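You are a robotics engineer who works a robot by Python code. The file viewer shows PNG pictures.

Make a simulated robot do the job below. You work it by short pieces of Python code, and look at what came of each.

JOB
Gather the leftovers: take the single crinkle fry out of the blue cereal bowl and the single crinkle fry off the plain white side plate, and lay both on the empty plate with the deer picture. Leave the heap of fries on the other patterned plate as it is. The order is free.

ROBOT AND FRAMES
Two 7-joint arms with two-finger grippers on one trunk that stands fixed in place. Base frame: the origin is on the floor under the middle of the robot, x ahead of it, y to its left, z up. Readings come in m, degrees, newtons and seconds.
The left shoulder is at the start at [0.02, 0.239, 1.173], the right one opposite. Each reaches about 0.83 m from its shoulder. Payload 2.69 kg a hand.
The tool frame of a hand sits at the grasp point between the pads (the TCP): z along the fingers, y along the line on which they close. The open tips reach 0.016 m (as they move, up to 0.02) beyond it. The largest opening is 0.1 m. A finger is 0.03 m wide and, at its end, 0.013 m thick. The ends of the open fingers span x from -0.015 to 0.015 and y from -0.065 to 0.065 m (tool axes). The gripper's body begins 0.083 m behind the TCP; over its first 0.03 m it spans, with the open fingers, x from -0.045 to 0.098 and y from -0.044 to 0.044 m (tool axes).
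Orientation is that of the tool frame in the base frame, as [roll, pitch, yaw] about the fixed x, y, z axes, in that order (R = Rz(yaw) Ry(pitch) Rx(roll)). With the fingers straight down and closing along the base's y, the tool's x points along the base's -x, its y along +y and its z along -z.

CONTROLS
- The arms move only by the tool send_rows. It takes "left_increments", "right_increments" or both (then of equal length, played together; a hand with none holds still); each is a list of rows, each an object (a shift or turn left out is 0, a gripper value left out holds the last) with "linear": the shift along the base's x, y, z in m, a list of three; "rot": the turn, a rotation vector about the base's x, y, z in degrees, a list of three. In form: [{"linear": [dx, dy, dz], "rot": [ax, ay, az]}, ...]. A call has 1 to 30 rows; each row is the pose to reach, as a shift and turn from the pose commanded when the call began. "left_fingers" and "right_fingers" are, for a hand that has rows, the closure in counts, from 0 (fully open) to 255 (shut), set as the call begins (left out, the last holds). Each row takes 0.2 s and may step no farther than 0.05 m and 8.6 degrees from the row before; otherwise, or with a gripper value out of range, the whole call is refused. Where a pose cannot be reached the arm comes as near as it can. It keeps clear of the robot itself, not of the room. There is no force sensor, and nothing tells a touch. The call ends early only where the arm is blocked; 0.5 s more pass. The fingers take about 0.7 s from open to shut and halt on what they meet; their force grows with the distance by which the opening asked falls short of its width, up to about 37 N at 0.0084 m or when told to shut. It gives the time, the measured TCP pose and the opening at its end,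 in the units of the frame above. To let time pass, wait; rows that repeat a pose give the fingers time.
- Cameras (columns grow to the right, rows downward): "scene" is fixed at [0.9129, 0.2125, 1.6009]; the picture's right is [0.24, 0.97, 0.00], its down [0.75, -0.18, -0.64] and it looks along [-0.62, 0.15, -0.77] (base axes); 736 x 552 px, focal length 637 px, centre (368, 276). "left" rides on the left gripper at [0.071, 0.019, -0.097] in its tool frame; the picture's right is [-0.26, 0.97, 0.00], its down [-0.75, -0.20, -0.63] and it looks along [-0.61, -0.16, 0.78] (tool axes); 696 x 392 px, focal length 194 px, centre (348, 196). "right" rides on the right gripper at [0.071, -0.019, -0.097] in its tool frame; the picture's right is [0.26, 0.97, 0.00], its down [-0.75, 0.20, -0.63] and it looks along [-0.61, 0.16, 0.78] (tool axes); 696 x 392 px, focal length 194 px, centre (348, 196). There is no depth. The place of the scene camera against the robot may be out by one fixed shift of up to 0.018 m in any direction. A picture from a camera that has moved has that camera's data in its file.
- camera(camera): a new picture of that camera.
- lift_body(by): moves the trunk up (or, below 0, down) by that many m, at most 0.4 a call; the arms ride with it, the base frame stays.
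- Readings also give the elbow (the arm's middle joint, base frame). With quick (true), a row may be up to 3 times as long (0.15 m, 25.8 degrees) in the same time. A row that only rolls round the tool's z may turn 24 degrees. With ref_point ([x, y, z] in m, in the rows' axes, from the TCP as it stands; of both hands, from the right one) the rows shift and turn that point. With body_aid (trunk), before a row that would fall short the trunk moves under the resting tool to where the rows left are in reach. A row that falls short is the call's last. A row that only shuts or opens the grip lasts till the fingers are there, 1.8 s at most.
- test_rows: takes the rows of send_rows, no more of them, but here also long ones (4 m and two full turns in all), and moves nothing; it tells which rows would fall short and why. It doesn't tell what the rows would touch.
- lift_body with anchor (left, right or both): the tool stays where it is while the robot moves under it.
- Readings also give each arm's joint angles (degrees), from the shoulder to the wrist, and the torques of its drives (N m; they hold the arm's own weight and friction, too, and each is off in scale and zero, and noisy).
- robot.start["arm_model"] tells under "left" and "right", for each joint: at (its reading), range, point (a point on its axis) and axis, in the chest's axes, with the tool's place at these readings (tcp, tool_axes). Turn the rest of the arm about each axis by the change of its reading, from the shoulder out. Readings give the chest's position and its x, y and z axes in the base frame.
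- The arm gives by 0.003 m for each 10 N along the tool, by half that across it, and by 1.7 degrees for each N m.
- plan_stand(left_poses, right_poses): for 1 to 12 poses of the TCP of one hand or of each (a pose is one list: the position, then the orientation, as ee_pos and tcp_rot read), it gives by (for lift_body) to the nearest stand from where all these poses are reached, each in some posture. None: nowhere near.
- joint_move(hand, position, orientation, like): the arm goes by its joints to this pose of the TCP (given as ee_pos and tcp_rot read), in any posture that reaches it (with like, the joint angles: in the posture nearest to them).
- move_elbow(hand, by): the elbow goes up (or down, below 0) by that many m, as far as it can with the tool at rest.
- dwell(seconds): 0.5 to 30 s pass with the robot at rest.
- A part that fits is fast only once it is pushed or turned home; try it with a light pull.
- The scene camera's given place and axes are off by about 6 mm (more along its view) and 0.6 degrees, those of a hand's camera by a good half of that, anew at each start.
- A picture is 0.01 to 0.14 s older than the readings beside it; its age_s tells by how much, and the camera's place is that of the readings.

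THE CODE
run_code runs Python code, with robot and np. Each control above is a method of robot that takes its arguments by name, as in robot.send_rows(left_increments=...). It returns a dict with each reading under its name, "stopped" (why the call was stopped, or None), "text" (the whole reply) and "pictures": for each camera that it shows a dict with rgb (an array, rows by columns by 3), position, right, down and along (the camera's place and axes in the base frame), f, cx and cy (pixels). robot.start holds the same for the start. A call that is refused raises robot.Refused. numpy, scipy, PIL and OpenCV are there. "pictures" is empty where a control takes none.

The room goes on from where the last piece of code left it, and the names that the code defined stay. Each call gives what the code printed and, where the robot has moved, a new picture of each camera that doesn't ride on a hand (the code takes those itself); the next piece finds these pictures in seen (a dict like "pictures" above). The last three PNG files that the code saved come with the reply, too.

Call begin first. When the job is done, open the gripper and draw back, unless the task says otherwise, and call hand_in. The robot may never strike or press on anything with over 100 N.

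Request:
begin()

```text
The code runs in /workdir/runs/start0.
time_s: 0.0
left_ee_pos: [0.3241, 0.4662, 1.0961]
left_tcp_rot: [-179.8, 0.0, -179.9]
left_width: 0.0999
left_joint angles: [170.6, 13.7, -35.0, 114.4, -6.4, -49.4, -32.8]
left_joint torques: [9.87, -6.37, 0.62, -7.3, -0.02, -0.02, -0.02]
left_elbow: [0.0934, 0.3316, 1.4767]
right_ee_pos: [0.4267, 0.0618, 1.1266]
right_tcp_rot: [-179.8, 0.0, -179.9]
right_width: 0.1001
right_joint angles: [118.8, 1.8, 83.0, 79.4, 118.4, 89.8, -104.3]
right_joint torques: [16.71, 4.0, 6.87, -4.03, -0.22, 0.15, 0.16]
right_elbow: [0.3068, -0.2192, 1.3271]
trunk travel left (down, up): [-0.4, 0.29]
chest position: [0.0202, 0.0001, 1.1725]
chest axes: [[0.9999, 0.0003, -0.0172], [-0.0003, 1.0, -0.0001], [0.0172, 0.0001, 0.9999]]
at 0 s; pictures: scene
```

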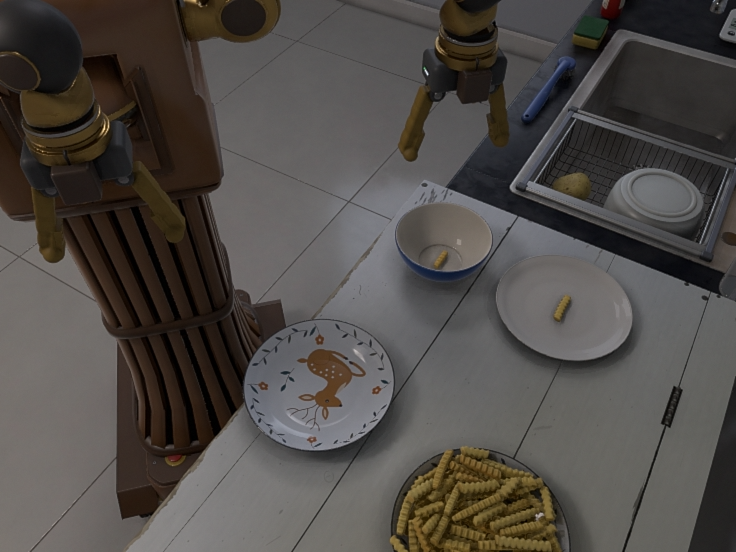

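```python
from PIL import Image
import json
print(robot.start.keys())
for k,v in robot.start.items():
    if k not in ('pictures','text'): print(k, v)
p=robot.start['pictures']['scene']
print({k:v for k,v in p.items() if k!='rgb'})
Image.fromarray(p['rgb']).resize((1472,1104),Image.LANCZOS).save('scene.png')
for c in ('left','right'):
    r=robot.camera(camera=c)
    q=r['pictures'][c]
    print({k:v for k,v in q.items() if k!='rgb'})
    Image.fromarray(q['rgb']).resize((1392,784),Image.LANCZOS).save(c+'.png')
```

```text
dict_keys(['stopped', 'text', 'time_s', 'left_ee_pos', 'left_tcp_rot', 'left_width', 'left_joint angles', 'left_joint torques', 'left_elbow', 'right_ee_pos', 'right_tcp_rot', 'right_width', 'right_joint angles', 'right_joint torques', 'right_elbow', 'trunk travel left (down, up)', 'chest position', 'chest axes', 'pictures', 'arm_model'])
stopped None
time_s 0.0
left_ee_pos [0.3241, 0.4662, 1.0961]
left_tcp_rot [-179.8, 0.0, -179.9]
left_width 0.0999
left_joint angles [170.6, 13.7, -35.0, 114.4, -6.4, -49.4, -32.8]
left_joint torques [9.87, -6.37, 0.62, -7.3, -0.02, -0.02, -0.02]
left_elbow [0.0934, 0.3316, 1.4767]
right_ee_pos [0.4267, 0.0618, 1.1266]
right_tcp_rot [-179.8, 0.0, -179.9]
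right_width 0.1001
right_joint angles [118.8, 1.8, 83.0, 79.4, 118.4, 89.8, -104.3]
right_joint torques [16.71, 4.0, 6.87, -4.03, -0.22, 0.15, 0.16]
right_elbow [0.3068, -0.2192, 1.3271]
trunk travel left (down, up) [-0.4, 0.29]
chest position [0.0202, 0.0001, 1.1725]
chest axes [[0.9999, 0.0003, -0.0172], [-0.0003, 1.0, -0.0001], [0.0172, 0.0001, 0.9999]]
arm_model {'left': {'at': [170.61, 13.71, -35.03, 114.44, -6.39, -49.45, -32.8], 'range': [[-66.0, 170.0], [-23.0, 147.0], [-147.0, 147.0], [2.0, 144.0], [-164.0, 164.0], [-115.0, 115.0], [-172.0, 172.0]], 'point': [[-0.0002, 0.1697, 0.0004], [-0.0002, 0.2387, 0.0004], [0.0135, 0.2616, 0.0934], [0.0689, 0.3316, 0.3028], [0.1453, 0.3839, 0.2657], [0.279, 0.4668, 0.1384], [0.2809, 0.4666, 0.0834]], 'axis': [[0.0, -1.0, -0.0001], [-0.9893, 0.0, 0.1461], [-0.1419, -0.237, -0.9611], [-0.5963, 0.7955, -0.1081], [-0.6607, -0.4097, 0.629], [0.5418, -0.8402, 0.0218], [-0.0348, 0.0035, 0.9994]], 'slides': [False, False, False, False, False, False, False], 'tcp': [0.2861, 0.466, -0.0665], 'tool_axes': [[-0.9994, -0.0007, -0.0348], [-0.0005, 1.0, -0.0035], [0.0348, -0.0035, -0.9994]]}, 'right': {'at': [118.82, 1.83, 83.0, 79.37, 118.38, 89.77, -104.32], 'range': [[-66.0, 170.0], [-23.0, 147.0], [-147.0, 147.0], [2.0, 144.0], [-164.0, 164.0], [-115.0, 115.0], [-172.0, 172.0]], 'point': [[-0.0002, -0.1699, 0.0004], [-0.0002, -0.2389, 0.0004], [0.0836, -0.242, 0.0485], [0.282, -0.2199, 0.1579], [0.3302, -0.1339, 0.1732], [0.3801, 0.0622, 0.1738], [0.382, 0.0621, 0.1188]], 'axis': [[0.0, -1.0, -0.0001], [0.497, 0.0001, -0.8677], [0.8673, -0.032, 0.4968], [-0.49, 0.1218, 0.8632], [0.2466, 0.9691, 0.0032], [-0.9685, 0.2466, -0.0338], [0.0346, -0.0014, -0.9994]], 'slides': [False, False, False, False, False, False, False], 'tcp': [0.3872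, 0.0619, -0.0311], 'tool_axes': [[-0.9994, -0.0008, -0.0346], [-0.0008, 1.0, -0.0014], [0.0346, -0.0014, -0.9994]]}}
{'position': array([0.9129, 0.2125, 1.6009]), 'right': array([0.2382, 0.9712, 0.    ]), 'down': array([ 0.7461, -0.183 , -0.6402]), 'along': array([-0.6217,  0.1525, -0.7682]), 'f': 636.7, 'cx': 368.0, 'cy': 276.0, 'age_s': 0.081}
{'position': array([0.2534, 0.4861, 1.1931]), 'right': array([ 0.258 ,  0.9661, -0.0035]), 'down': array([ 0.7497, -0.1979,  0.6315]), 'along': array([ 0.6095, -0.1655, -0.7754]), 'f': 193.9, 'cx': 348.0, 'cy': 196.0, 'age_s': 0.035}
{'position': array([0.3544, 0.0441, 1.2256]), 'right': array([-0.2585,  0.966 , -0.002 ]), 'down': array([0.7494, 0.2018, 0.6306]), 'along': array([ 0.6096,  0.1615, -0.7762]), 'f': 193.9, 'cx': 348.0, 'cy': 196.0, 'age_s': 0.032}
at 0 s; pictures: scene.png, left.png, right.png
```

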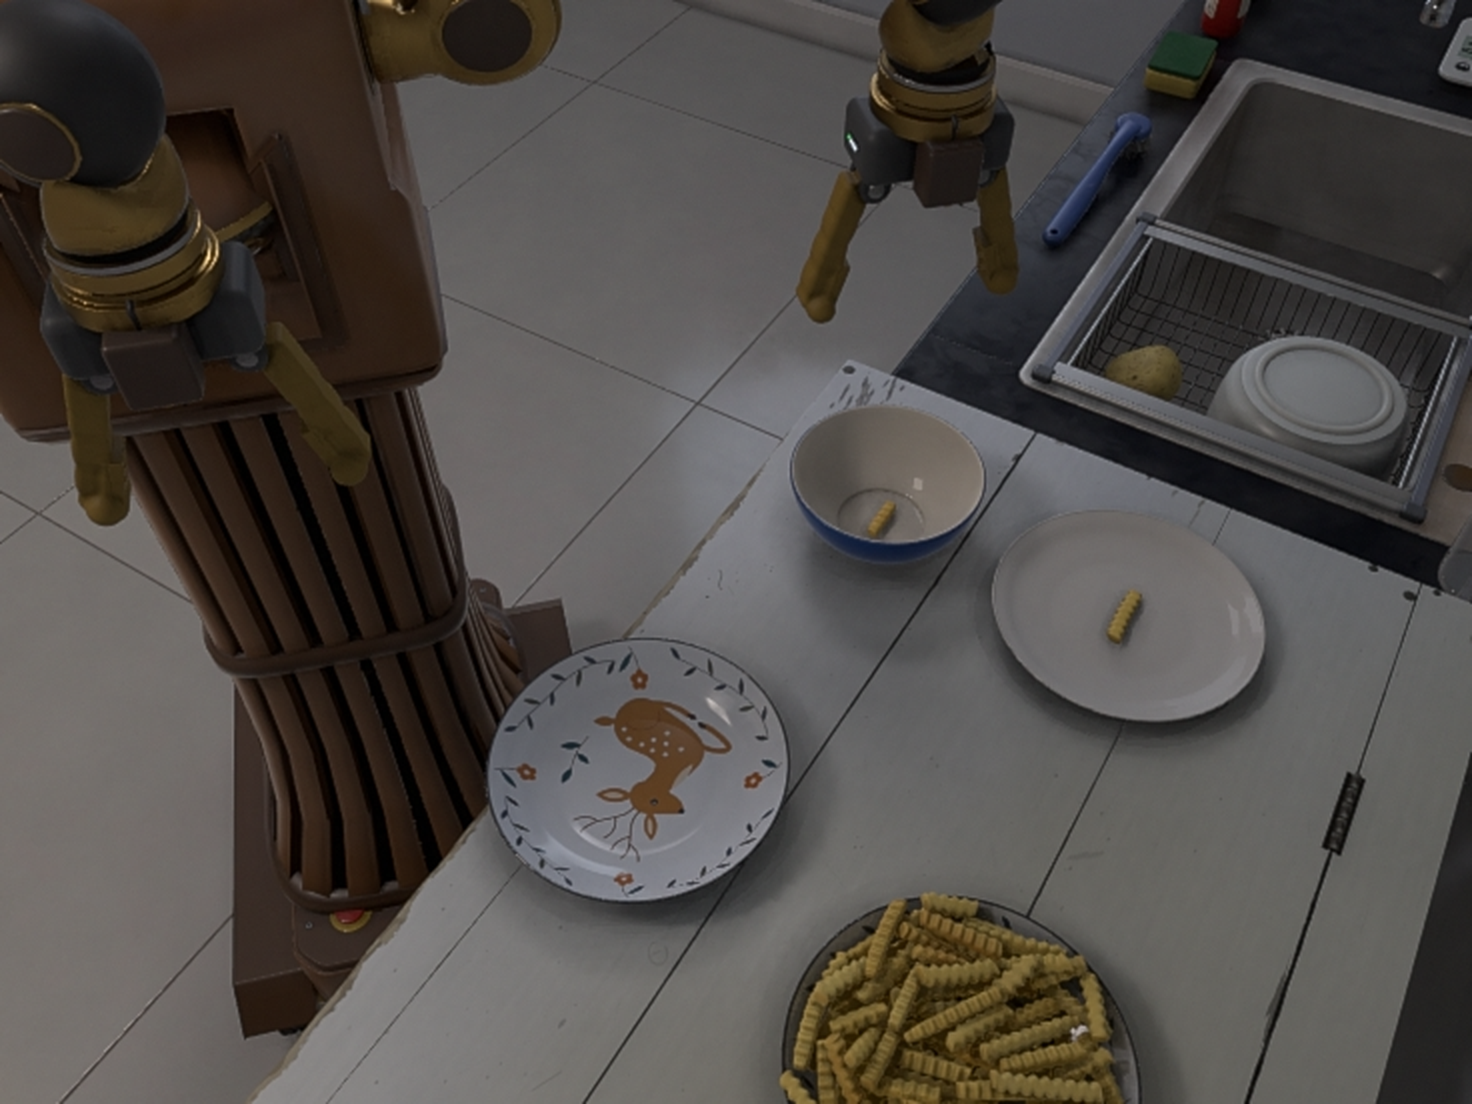

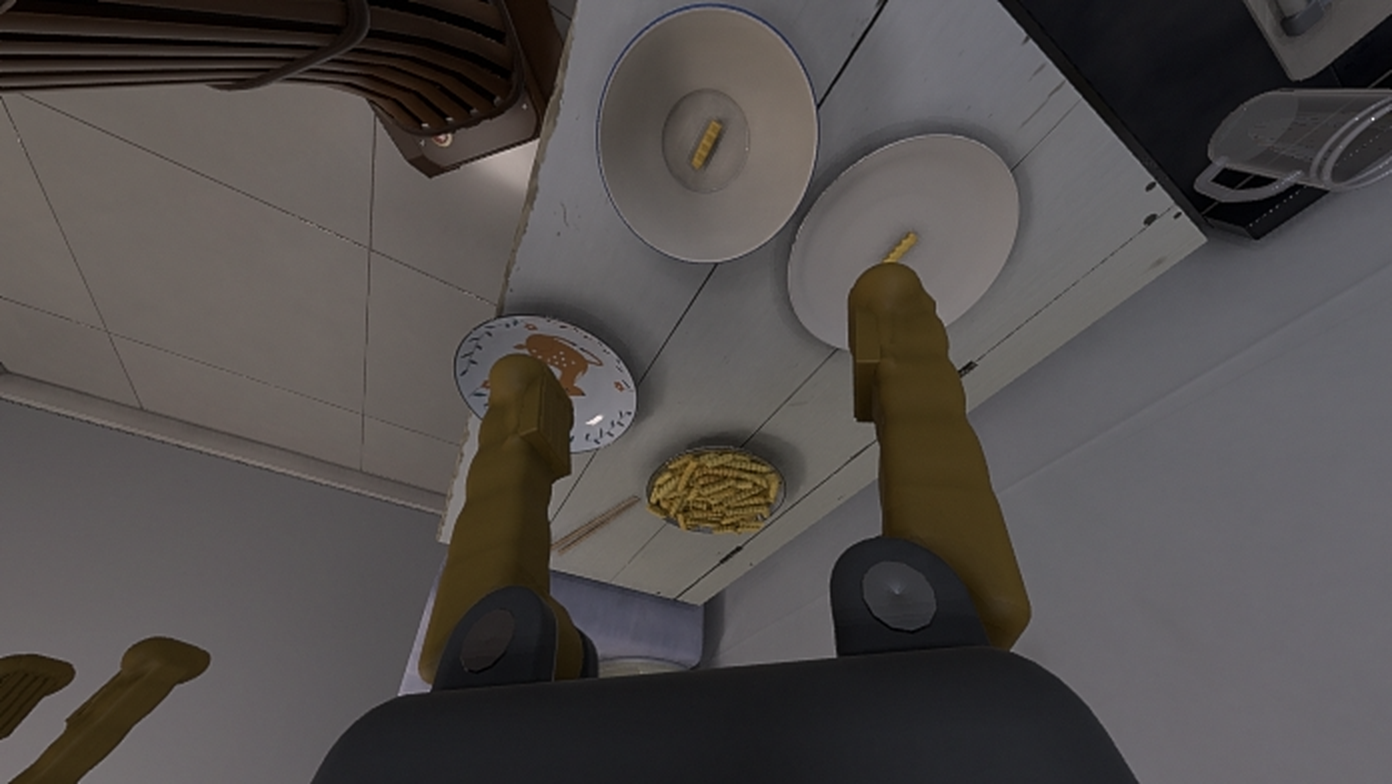

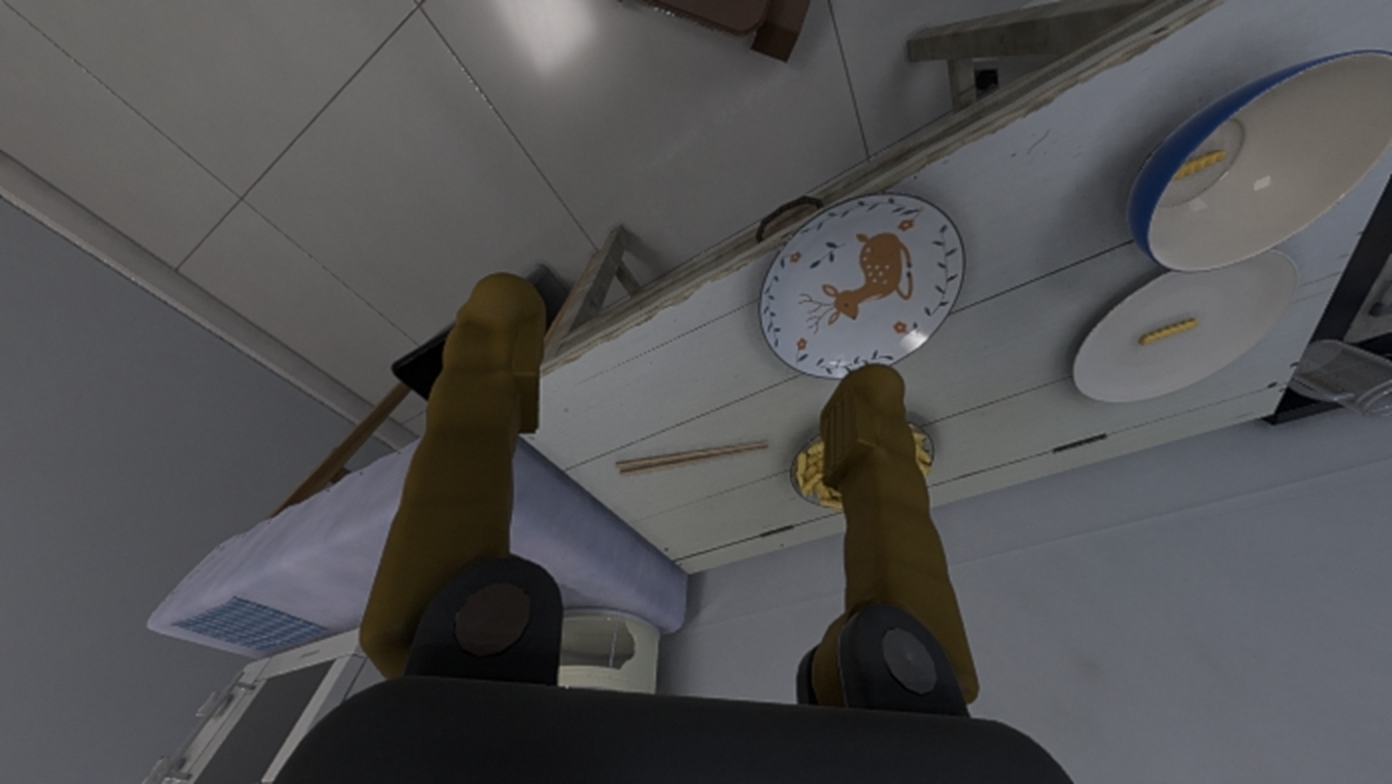

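```python
from scipy.spatial.transform import Rotation as Rot
import cv2
P0={'scene':robot.start['pictures']['scene']}
for c in ('left','right'):
    P0[c]=robot.camera(camera=c)['pictures'][c]
def ray(p,u,v):
    d=np.array(p['along'])+np.array(p['right'])*(u-p['cx'])/p['f']+np.array(p['down'])*(v-p['cy'])/p['f']
    return np.array(p['position']),d/np.linalg.norm(d)
def tri(*obs):
    A=np.zeros((3,3));b=np.zeros(3);rs=[]
    for p,u,v in obs:
        o,d=ray(p,u,v);M=np.eye(3)-np.outer(d,d);A+=M;b+=M@o;rs.append((o,M))
    x=np.linalg.solve(A,b)
    return x.round(4),[round(float(np.linalg.norm(M@(x-o))),4) for o,M in rs]
def onz(p,u,v,z):
    o,d=ray(p,u,v);return (o+d*(z-o[2])/d[2])
def proj(p,x):
    d=np.array(x)-p['position'];z=d@p['along']
    return np.array([p['cx']+p['f']*(d@p['right'])/z,p['cy']+p['f']*(d@p['down'])/z])
def crop(p,u,v,r,name,s=8):
    im=Image.fromarray(p['rgb']).crop((int(u-r),int(v-r),int(u+r),int(v+r)))
    im.resize((int(2*r*s),int(2*r*s)),Image.BICUBIC).save(name)
S,L,R_=P0['scene'],P0['left'],P0['right']
print('bowl fry',tri((S,441,260),(L,353.5,72.5),(R_,600,82)))
print('bowl fry',tri((S,441,260),(L,353.5,72.5)))
print('plate fry',tri((S,562.5,308),(R_,584,165.5)))
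print('plate fry end',tri((S,567,297),(R_,597,161.5),(L,456.5,118)))
print('deer flower1',tri((S,319.5,339.5),(R_,453.5,112.5),(L,265.5,163.5)))
print('deer flower2',tri((S,376.5,390),(R_,450,164),(L,310,193)))
print('deer flower3',tri((S,263,386),(R_,398,129)))
print('deer flower4',tri((S,312,440),(R_,401,172)))
print('hinge',tri((S,672,406),(R_,540,221.5)))
print('screws',tri((S,705,297.5),(L,575,110)), tri((S,686.5,284),(L,575.5,93.5)))
```

```text
bowl fry (array([0.2958, 0.4824, 0.8402]), [0.0026, 0.0007, 0.0031])
bowl fry (array([0.2949, 0.4828, 0.843 ]), [0.0003, 0.0003])
plate fry (array([0.4304, 0.6275, 0.8382]), [0.0049, 0.0049])
plate fry end (array([0.4123, 0.6438, 0.8375]), [0.0047, 0.0059, 0.0028])
deer flower1 (array([0.4035, 0.2666, 0.843 ]), [0.0047, 0.0054, 0.0028])
deer flower2 (array([0.5014, 0.3251, 0.8417]), [0.005, 0.0066, 0.0035])
deer flower3 (array([0.4603, 0.1759, 0.8506]), [0.0034, 0.0034])
deer flower4 (array([0.5509, 0.2252, 0.8471]), [0.0038, 0.0038])
hinge (array([0.6115, 0.7047, 0.829 ]), [0.005, 0.005])
screws (array([0.4541, 0.8544, 0.8276]), [0.0036, 0.0036]) (array([0.4233, 0.8421, 0.8278]), [0.003, 0.003])
at 0 s; pictures: none, as the robot has not moved
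```

```python
from scipy.optimize import least_squares
def fitrim(obs,x0):
    def res(x):
        r=[]
        for p,pts in obs:
            for u,v in pts:
                q=onz(p,u/2,v/2,x[2]); r.append(np.hypot(q[0]-x[0],q[1]-x[1])-x[3])
        return r
    s=least_squares(res,x0);return s.x.round(4),np.abs(s.fun).max().round(4)
print('bowl',fitrim([(S,[(790,470),(880,405),(985,480),(890,543),(820,423),(950,420),(955,527),(815,516)]),(L,[(597,135),(710,5),(818,130),(705,262),(625,50),(795,55),(630,225),(785,220)])],[0.3,0.48,0.9,0.08]))
print('white',fitrim([(S,[(992,595),(1105,511),(1265,630),(1150,720),(1030,533),(1210,545),(1040,683),(1235,692)]),(L,[(788,265),(940,134),(1018,205),(850,163),(810,330),(995,275)])],[0.43,0.63,0.85,0.1]))
print('deer',fitrim([(S,[(487,775),(640,638),(789,765),(635,902),(530,680),(745,675),(745,860),(530,865)]),(R_,[(760,305),(890,193),(965,260),(835,378),(800,225),(925,335)]),(L,[(454,362),(520,314),(636,400),(590,452)])],[0.48,0.25,0.85,0.1]))
crop(L,353,72,30,'a.png',12);crop(S,441,260,30,'b.png',12);crop(S,562,308,30,'c.png',12)
```

```text
bowl (array([0.294 , 0.4823, 0.8988, 0.0716]), np.float64(0.0048))
white (array([0.425 , 0.6286, 0.8464, 0.0975]), np.float64(0.0045))
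deer (array([0.4766, 0.2507, 0.8604, 0.0992]), np.float64(0.008))
at 0 s; pictures: a.png, b.png, c.png
```

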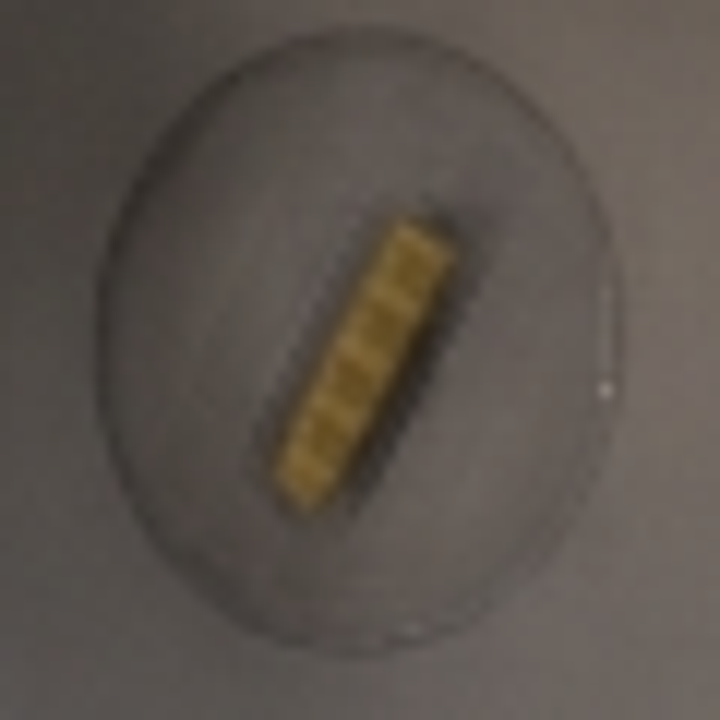

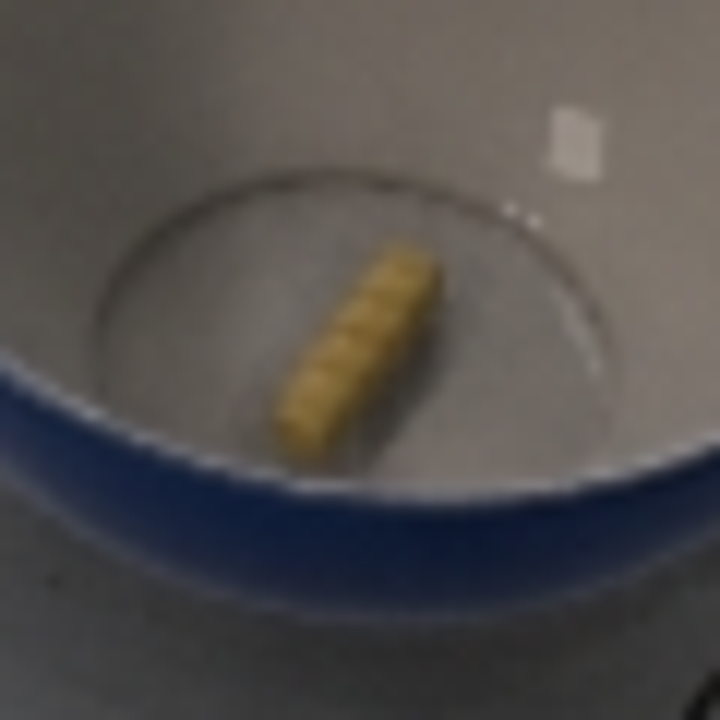

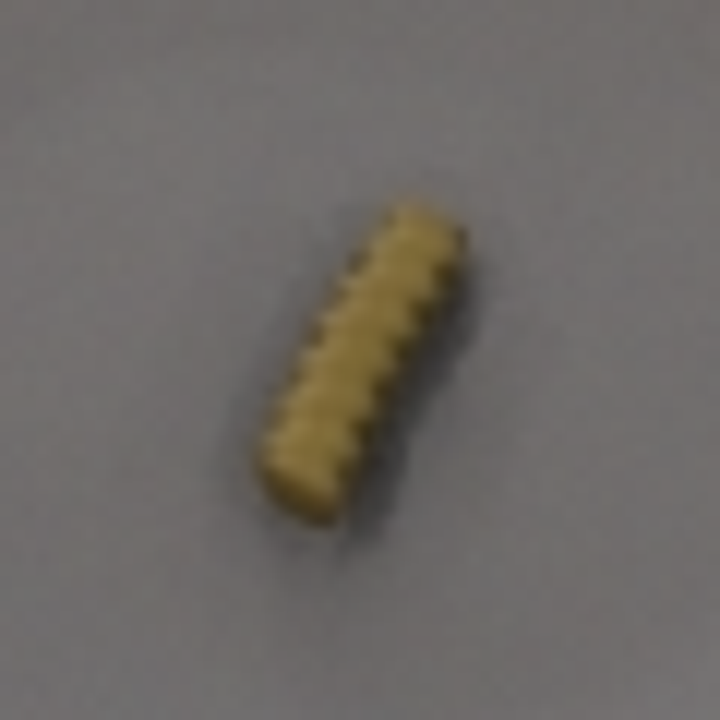

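```python
def cpx(u,v,r,s,x,y): return (int(u-r)+x/s, int(v-r)+y/s)
a1=onz(L,*cpx(353,72,30,12,430,228),0.843);a2=onz(L,*cpx(353,72,30,12,290,500),0.843)
print(a1,a2,np.linalg.norm(a1-a2),np.degrees(np.arctan2(*(a2-a1)[[1,0]])))
a1=onz(S,*cpx(441,260,30,12,415,255),0.843);a2=onz(S,*cpx(441,260,30,12,300,435),0.843)
print(a1,a2,np.linalg.norm(a1-a2),np.degrees(np.arctan2(*(a2-a1)[[1,0]])))
a1=onz(S,*cpx(562,308,30,12,432,215),0.843);a2=onz(S,*cpx(562,308,30,12,300,485),0.843)
print(a1,a2,np.linalg.norm(a1-a2),np.degrees(np.arctan2(*(a2-a1)[[1,0]])))
state=dict(robot.start)
def Rm(rpy): return Rot.from_euler('xyz',rpy,degrees=True)
def down(yaw,tilt=0):
    # fingers down; yaw = turn about z from the standard pose
    return Rot.from_euler('z',yaw,degrees=True)*Rot.from_euler('y',tilt,degrees=True)*Rm([180,0,180])
cmd={'left':[np.array(state['left_ee_pos']),Rm(state['left_tcp_rot'])],'right':[np.array(state['right_ee_pos']),Rm(state['right_tcp_rot'])]}
def mkrows(hand,pos,rot,step=0.03,astep=6,minrows=1):
    p0,r0=cmd[hand]
    dp=np.array(pos)-p0; rv=(rot*r0.inv()).as_rotvec(degrees=True)
    n=int(max(minrows,np.ceil(np.linalg.norm(dp)/step),np.ceil(np.linalg.norm(rv)/astep)))
    return [{'linear':(dp*(i+1)/n).tolist(),'rot':(rv*(i+1)/n).tolist()} for i in range(n)]
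def show(r,hand='left'):
    print('t',r['time_s'],'stopped',r['stopped'],'pos',r[hand+'_ee_pos'],'rot',r[hand+'_tcp_rot'],'w',r[hand+'_width'],'\n  q',r[hand+'_joint angles'],'tau',r[hand+'_joint torques'],'elbow',r[hand+'_elbow'])
def go(pos,rot=None,fingers=None,hand='left',step=0.03,astep=6,minrows=1,**kw):
    global state
    if rot is None: rot=cmd[hand][1]
    rows=mkrows(hand,pos,rot,step,astep,minrows)
    a={hand+'_increments':rows}
    if fingers is not None: a[hand+'_fingers']=fingers
    r=robot.send_rows(**a,**kw); state=r
    e=np.linalg.norm(np.array(r[hand+'_ee_pos'])-pos)
    if r['stopped'] or e>0.006:
        print('!! ',r['text'])
        cmd[hand]=[np.array(r[hand+'_ee_pos']),Rm(r[hand+'_tcp_rot'])]
    else: cmd[hand]=[np.array(pos,float),rot]
    show(r,hand); return r
def test(pos,rot,hand='left'):
    r=robot.test_rows(**{hand+'_increments':mkrows(hand,pos,rot)}); print(r['text'])
def snap(name='left.png',hand='left',s=2):
    q=robot.camera(camera=hand)['pictures'][hand]
    Image.fromarray(q['rgb']).resize((696*s,392*s),Image.LANCZOS).save(name); return q
test([0.295,0.483,0.85],down(-10))
test([0.43,0.63,0.85],down(-10))
test([0.48,0.25,0.86],down(-10))
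```

```text
[0.2827694  0.49366558 0.843     ] [0.30679767 0.46922708 0.843     ] 0.03427240573594224 -45.48494291434393
[0.2790234  0.49591089 0.843     ] [0.3056124  0.47135763 0.843     ] 0.036191681786496344 -42.72051869583908
[0.40950468 0.64696421 0.843     ] [0.44434775 0.61311418 0.843     ] 0.04857843169200505 -44.171779403530586
every row is in reach
every row is in reach
every row is in reach
at 0 s; pictures: scene
```

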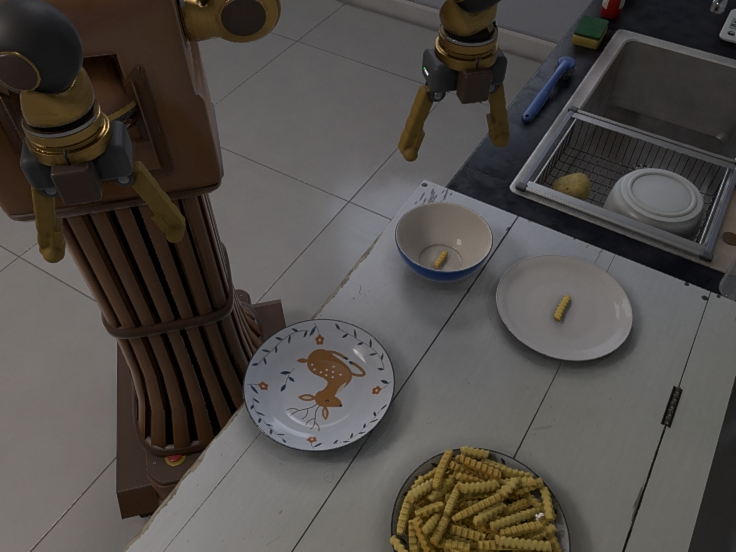

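```python
go([0.40,-0.06,1.1266],hand='right')
test([0.43,0.63,0.85],down(-44))
go([0.428,0.629,1.0],down(-44))
A1=snap('a.png')
go([0.428,0.629,0.93],down(-44),fingers=165)
A2=snap('b.png')
```

```text
t 2.2 stopped None pos [0.3973, -0.0591, 1.1279] rot [-179.8, -0.1, -180.0] w 0.1001 
  q [121.2, 24.0, 82.6, 103.2, 118.0, 89.2, -102.9] tau [16.11, 1.15, 7.2, -3.51, -0.08, 0.14, 0.21] elbow [0.2813, -0.3447, 1.327]
every row is in reach
t 5.2 stopped None pos [0.4261, 0.6286, 0.9985] rot [-179.9, 0.1, 136.1] w 0.0999 
  q [141.8, 44.6, -17.7, 67.3, -21.9, -60.4, -76.9] tau [15.78, -10.35, 2.08, -7.51, -0.08, -0.01, 0.0] elbow [0.1776, 0.4713, 1.3299]
t 6.4 stopped None pos [0.4248, 0.6257, 0.9299] rot [-179.6, 0.1, 135.8] w 0.0345 
  q [132.5, 47.2, -14.0, 67.3, -21.1, -53.1, -77.4] tau [16.06, -8.45, 1.83, -7.11, -0.09, 0.06, 0.03] elbow [0.1938, 0.4795, 1.2947]
at 6 s; pictures: scene, a.png, b.png
```

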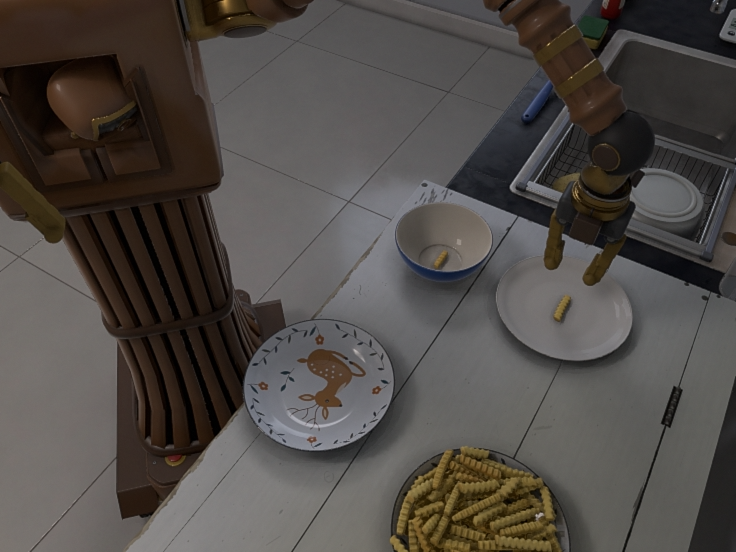

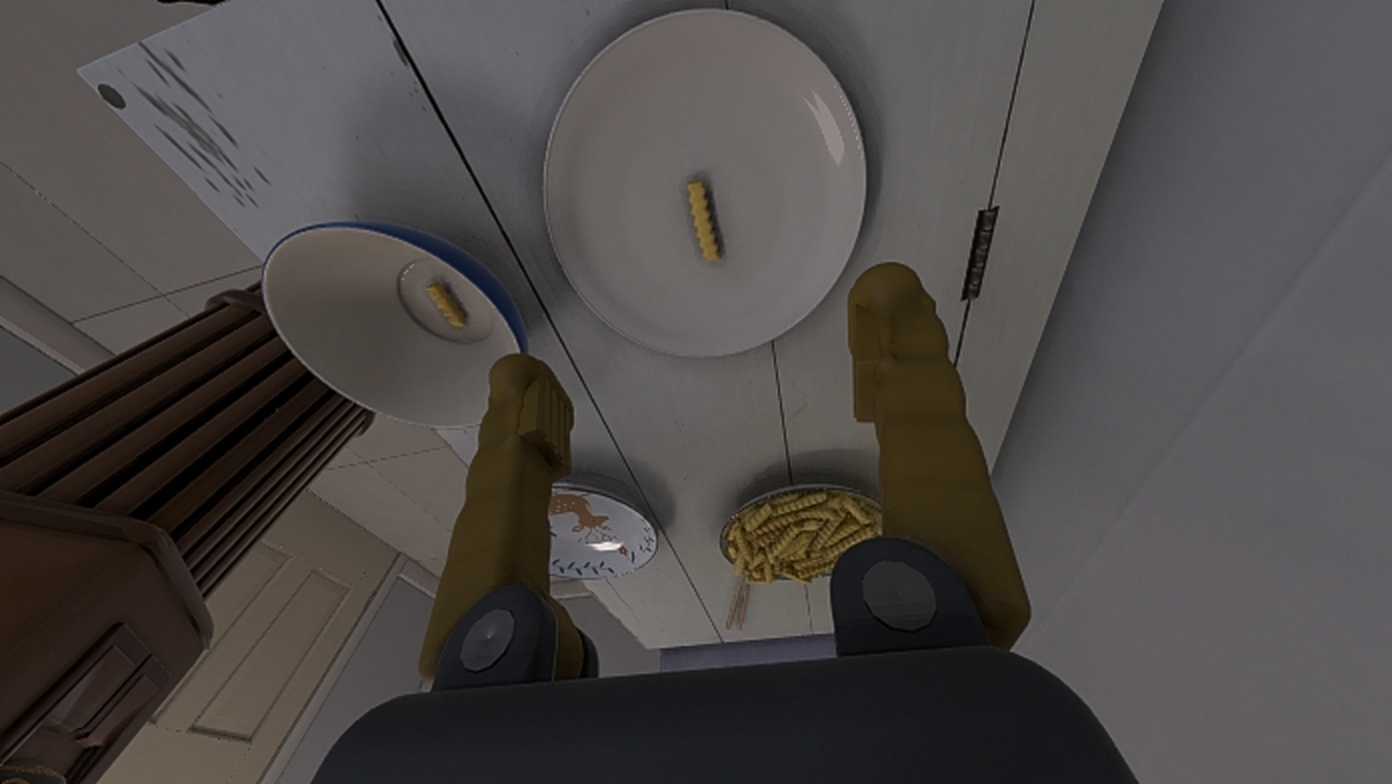

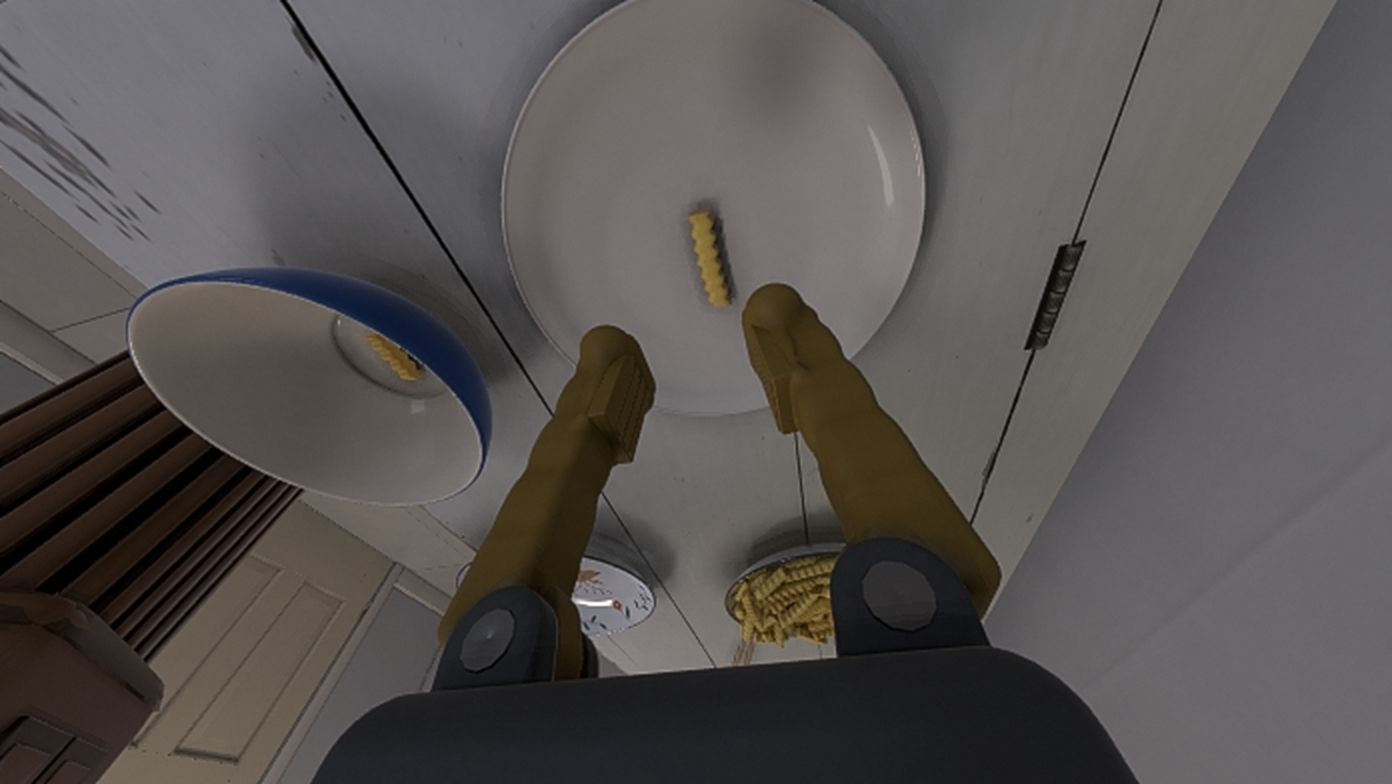

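```python
views=[('L0',L),('A1',A1),('A2',A2)]
ex=np.array([np.cos(np.radians(-44)),np.sin(np.radians(-44)),0]); ey=np.array([-ex[1],ex[0],0])
c=np.array([0.428,0.629,0.93])
go(c+0.06*ex); A3=snap('a.png')
go(c-0.06*ex+np.array([0,0,0.0])); A4=snap('b.png')
go(c+0.07*ey+0.03*ex); A5=snap('c.png')
go(c-0.06*ey+0.03*ex+np.array([0,0,0.03])); A6=snap('d.png')
```

```text
t 7.4 stopped None pos [0.4687, 0.5843, 0.9304] rot [-179.7, 0.1, 136.0] w 0.0345 
  q [127.1, 41.4, -9.0, 65.2, -18.5, -54.0, -72.7] tau [18.41, -6.83, 1.99, -7.68, 0.01, 0.0, -0.04] elbow [0.2263, 0.4539, 1.2924]
t 8.8 stopped None pos [0.3835, 0.6683, 0.9297] rot [-179.6, 0.2, 135.9] w 0.0345 
  q [137.3, 52.8, -18.8, 66.0, -23.2, -54.2, -82.7] tau [13.12, -11.25, 2.39, -7.68, -0.1, -0.01, 0.01] elbow [0.1699, 0.5043, 1.2915]
!!  time_s: 10.2
left_ee_pos: [0.4817, 0.6584, 0.9302]
left_tcp_rot: [-178.5, 0.2, 135.9]
left_width: 0.0345
left_joint angles: [105.1, 45.6, 2.0, 28.3, -12.2, -73.6, -84.7]
left_joint torques: [19.27, -3.03, 0.55, -8.18, -0.08, 0.07, 0.04]
left_elbow: [0.2461, 0.4681, 1.2053]
left hand out of reach, approached as far as the arm can: row 4 (row 4: the arm is stretched; short by 0.017 m and 0.0 degrees)
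right_ee_pos: [0.3973, -0.059, 1.1282]
right_tcp_rot: [-179.8, 0.0, -179.9]
right_width: 0.1001
right_joint angles: [121.3, 24.0, 82.6, 103.2, 118.0, 89.2, -102.9]
right_joint torques: [15.1, 0.91, 6.85, -4.07, -0.18, 0.12, 0.19]
right_elbow: [0.2813, -0.3447, 1.327]
left joints allow a turn about the tool's z of: [90.0, -260.0]
trunk travel left (down, up): [-0.4, 0.29]
chest position: [0.0204, 0.0001, 1.1725]
chest axes: [[0.9998, -0.0001, -0.0174], [0.0001, 1.0, 0.0], [0.0174, 0.0, 0.9998]]
t 10.2 stopped None pos [0.4817, 0.6584, 0.9302] rot [-178.5, 0.2, 135.9] w 0.0345 
  q [105.1, 45.6, 2.0, 28.3, -12.2, -73.6, -84.7] tau [19.27, -3.03, 0.55, -8.18, -0.08, 0.07, 0.04] elbow [0.2461, 0.4681, 1.2053]
t 12.1 stopped None pos [0.4069, 0.5642, 0.9579] rot [-179.8, 0.0, 136.0] w 0.0345 
  q [146.0, 41.5, -19.7, 87.1, -26.0, -46.5, -67.4] tau [15.01, -10.05, 2.4, -6.36, 0.05, -0.12, -0.05] elbow [0.1741, 0.4612, 1.3534]
at 12 s; pictures: scene, b.png, c.png, d.png
```

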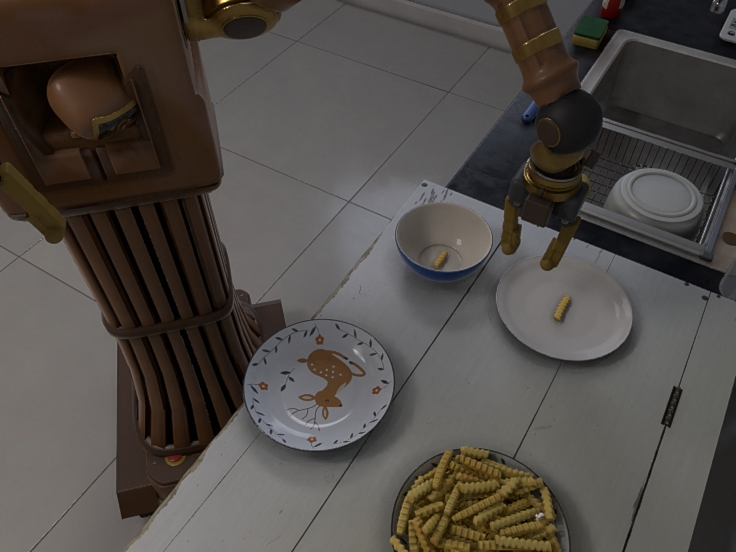

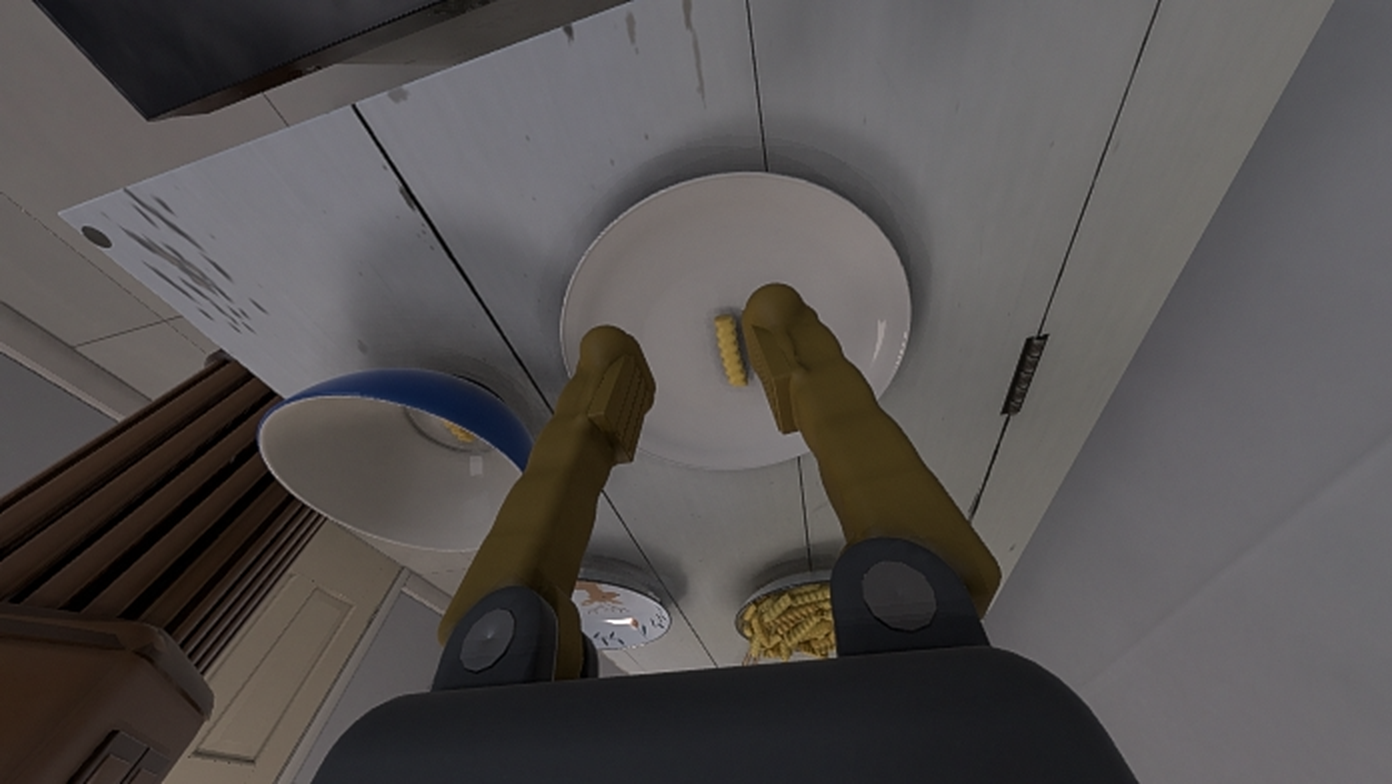

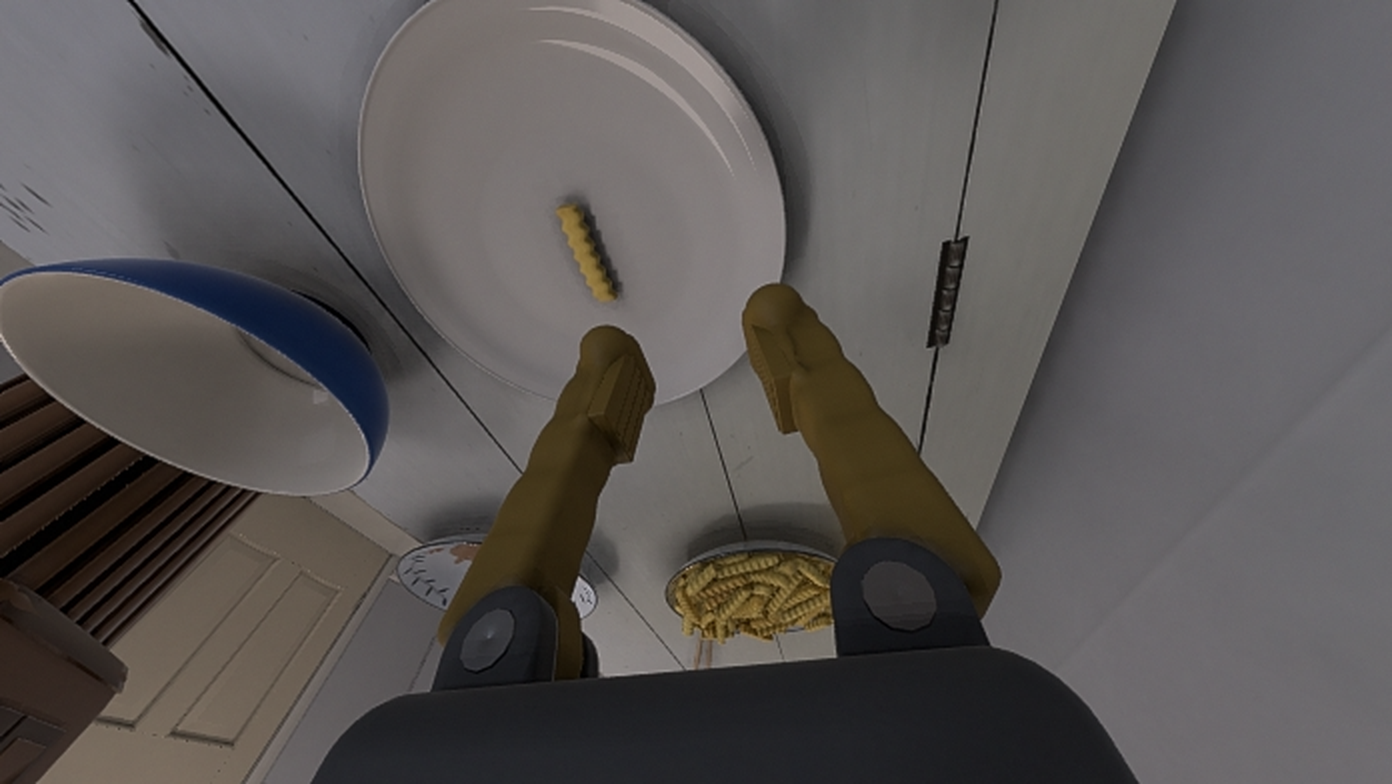

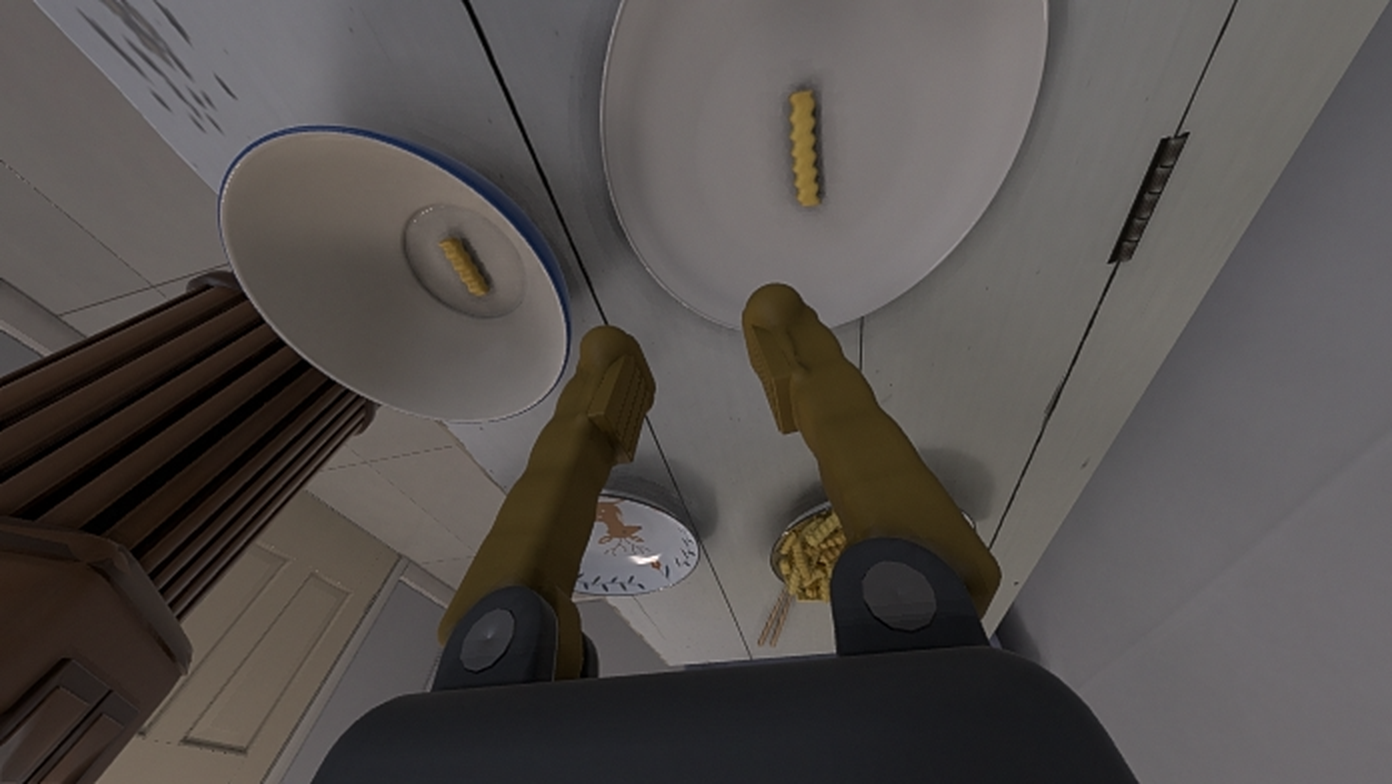

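```python
from scipy import ndimage as ndi
def seg(p,X,r=35):
    u,v=proj(p,X); im=p['rgb'].astype(float)
    y=(im[...,0]+im[...,1])/2-im[...,2]
    m=(y>38)&(im[...,0]>95)
    lab,n=ndi.label(m)
    best=None
    for i in range(1,n+1):
        vv,uu=np.nonzero(lab==i)
        if len(uu)<15: continue
        d=np.hypot(uu.mean()-u,vv.mean()-v)
        if best is None or d<best[0]: best=(d,uu+.5,vv+.5)
    return best
def fry(p,X):
    d,uu,vv=seg(p,X)
    pts=np.array([onz(p,a,b,X[2]) for a,b in zip(uu,vv)])[:,:2]
    c=pts.mean(0);w,V=np.linalg.eigh(np.cov(pts.T));a=V[:,1]*np.sign(V[0,1]);b=np.array([-a[1],a[0]])
    s=(pts-c)@a;t=(pts-c)@b
    c2=c+a*(s.max()+s.min())/2+b*(t.max()+t.min())/2
    uv=proj(p,[*c2,X[2]])
    print('  d %.1f n %d c'%(d,len(uu)),c2.round(4),'ang %.1f len %.4f wid %.4f'%(np.degrees(np.arctan2(a[1],a[0])),np.ptp(s),np.ptp(t)),uv.round(1))
    return (p,*uv)
X=np.array([0.428,0.629,0.840])
obs=[fry(p,X) for p in (A1,A2,A3,A4,A5,A6)]
print(tri(*obs))
X=np.array([0.295,0.483,0.840])
obsb=[fry(p,X) for p in (L,A1,A6)]
print(tri(*obsb))
```

```text
d 3.8 n 256 c [0.4284 0.6315] ang -44.5 len 0.0472 wid 0.0098 [351.4 112.1]
  d 5.4 n 420 c [0.4285 0.6321] ang -45.0 len 0.0474 wid 0.0100 [354.5 131.7]
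  d 5.1 n 729 c [0.4306 0.6304] ang -44.7 len 0.0474 wid 0.0098 [335.8  63.3]
  d 6.5 n 263 c [0.426  0.6355] ang -44.4 len 0.0477 wid 0.0100 [365.2 177.3]
  d 5.7 n 408 c [0.4313 0.6334] ang -44.8 len 0.0474 wid 0.0104 [292.8 128.7]
  d 3.3 n 561 c [0.428  0.6284] ang -44.5 len 0.0479 wid 0.0108 [402.1  77. ]
(array([0.4306, 0.629 , 0.8293]), [0.0005, 0.0003, 0.0004, 0.0009, 0.0007, 0.0005])
  d 1.4 n 107 c [0.2952 0.4816] ang -45.0 len 0.0314 wid 0.0068 [352.9  72.7]
  d 2.3 n 75 c [0.2987 0.4856] ang -44.2 len 0.0306 wid 0.0063 [222.7 153.8]
  d 2.6 n 158 c [0.2986 0.4842] ang -44.0 len 0.0313 wid 0.0079 [231.3 134.7]
(array([0.2965, 0.4811, 0.8344]), [0.0008, 0.0003, 0.0006])
at 12 s; pictures: none, as the robot has not moved
```

```python
def sync(hand='left'):
    cmd[hand][0]=np.array(state[hand+'_ee_pos'])
go([0.40,0.60,0.97],down(-44,22),fingers=255); A7=snap('a.png')
go([0.40,0.60,0.97],down(-44,-18)); A8=snap('b.png')
go([0.40,0.58,0.97],down(10,0)); A9=snap('c.png')
crop(A9,345,175,60,'d.png',8)
```

```text
t 13.4 stopped None pos [0.3988, 0.5991, 0.9686] rot [178.5, -22.0, 136.1] w 0.0 
  q [134.7, 29.2, -22.9, 80.9, -30.3, -52.5, -60.6] tau [16.89, -7.78, -0.51, -6.9, -0.52, -0.13, 0.03] elbow [0.2364, 0.4076, 1.3485]
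t 15.5 stopped None pos [0.397, 0.6001, 0.9698] rot [178.6, 18.0, 136.0] w 0.0 
  q [160.4, 57.6, -24.1, 82.3, -23.2, -48.9, -80.9] tau [10.46, -13.84, 5.43, -5.79, 0.29, 0.04, 0.03] elbow [0.1015, 0.5178, 1.3197]
t 18.4 stopped None pos [0.3979, 0.5786, 0.9702] rot [178.6, -0.3, -170.0] w 0.0 
  q [142.6, 32.5, -30.0, 86.7, -6.4, -44.4, -28.5] tau [15.71, -8.25, 0.49, -6.87, -0.07, 0.0, -0.04] elbow [0.2022, 0.4251, 1.3672]
at 18 s; pictures: scene, b.png, c.png, d.png
```

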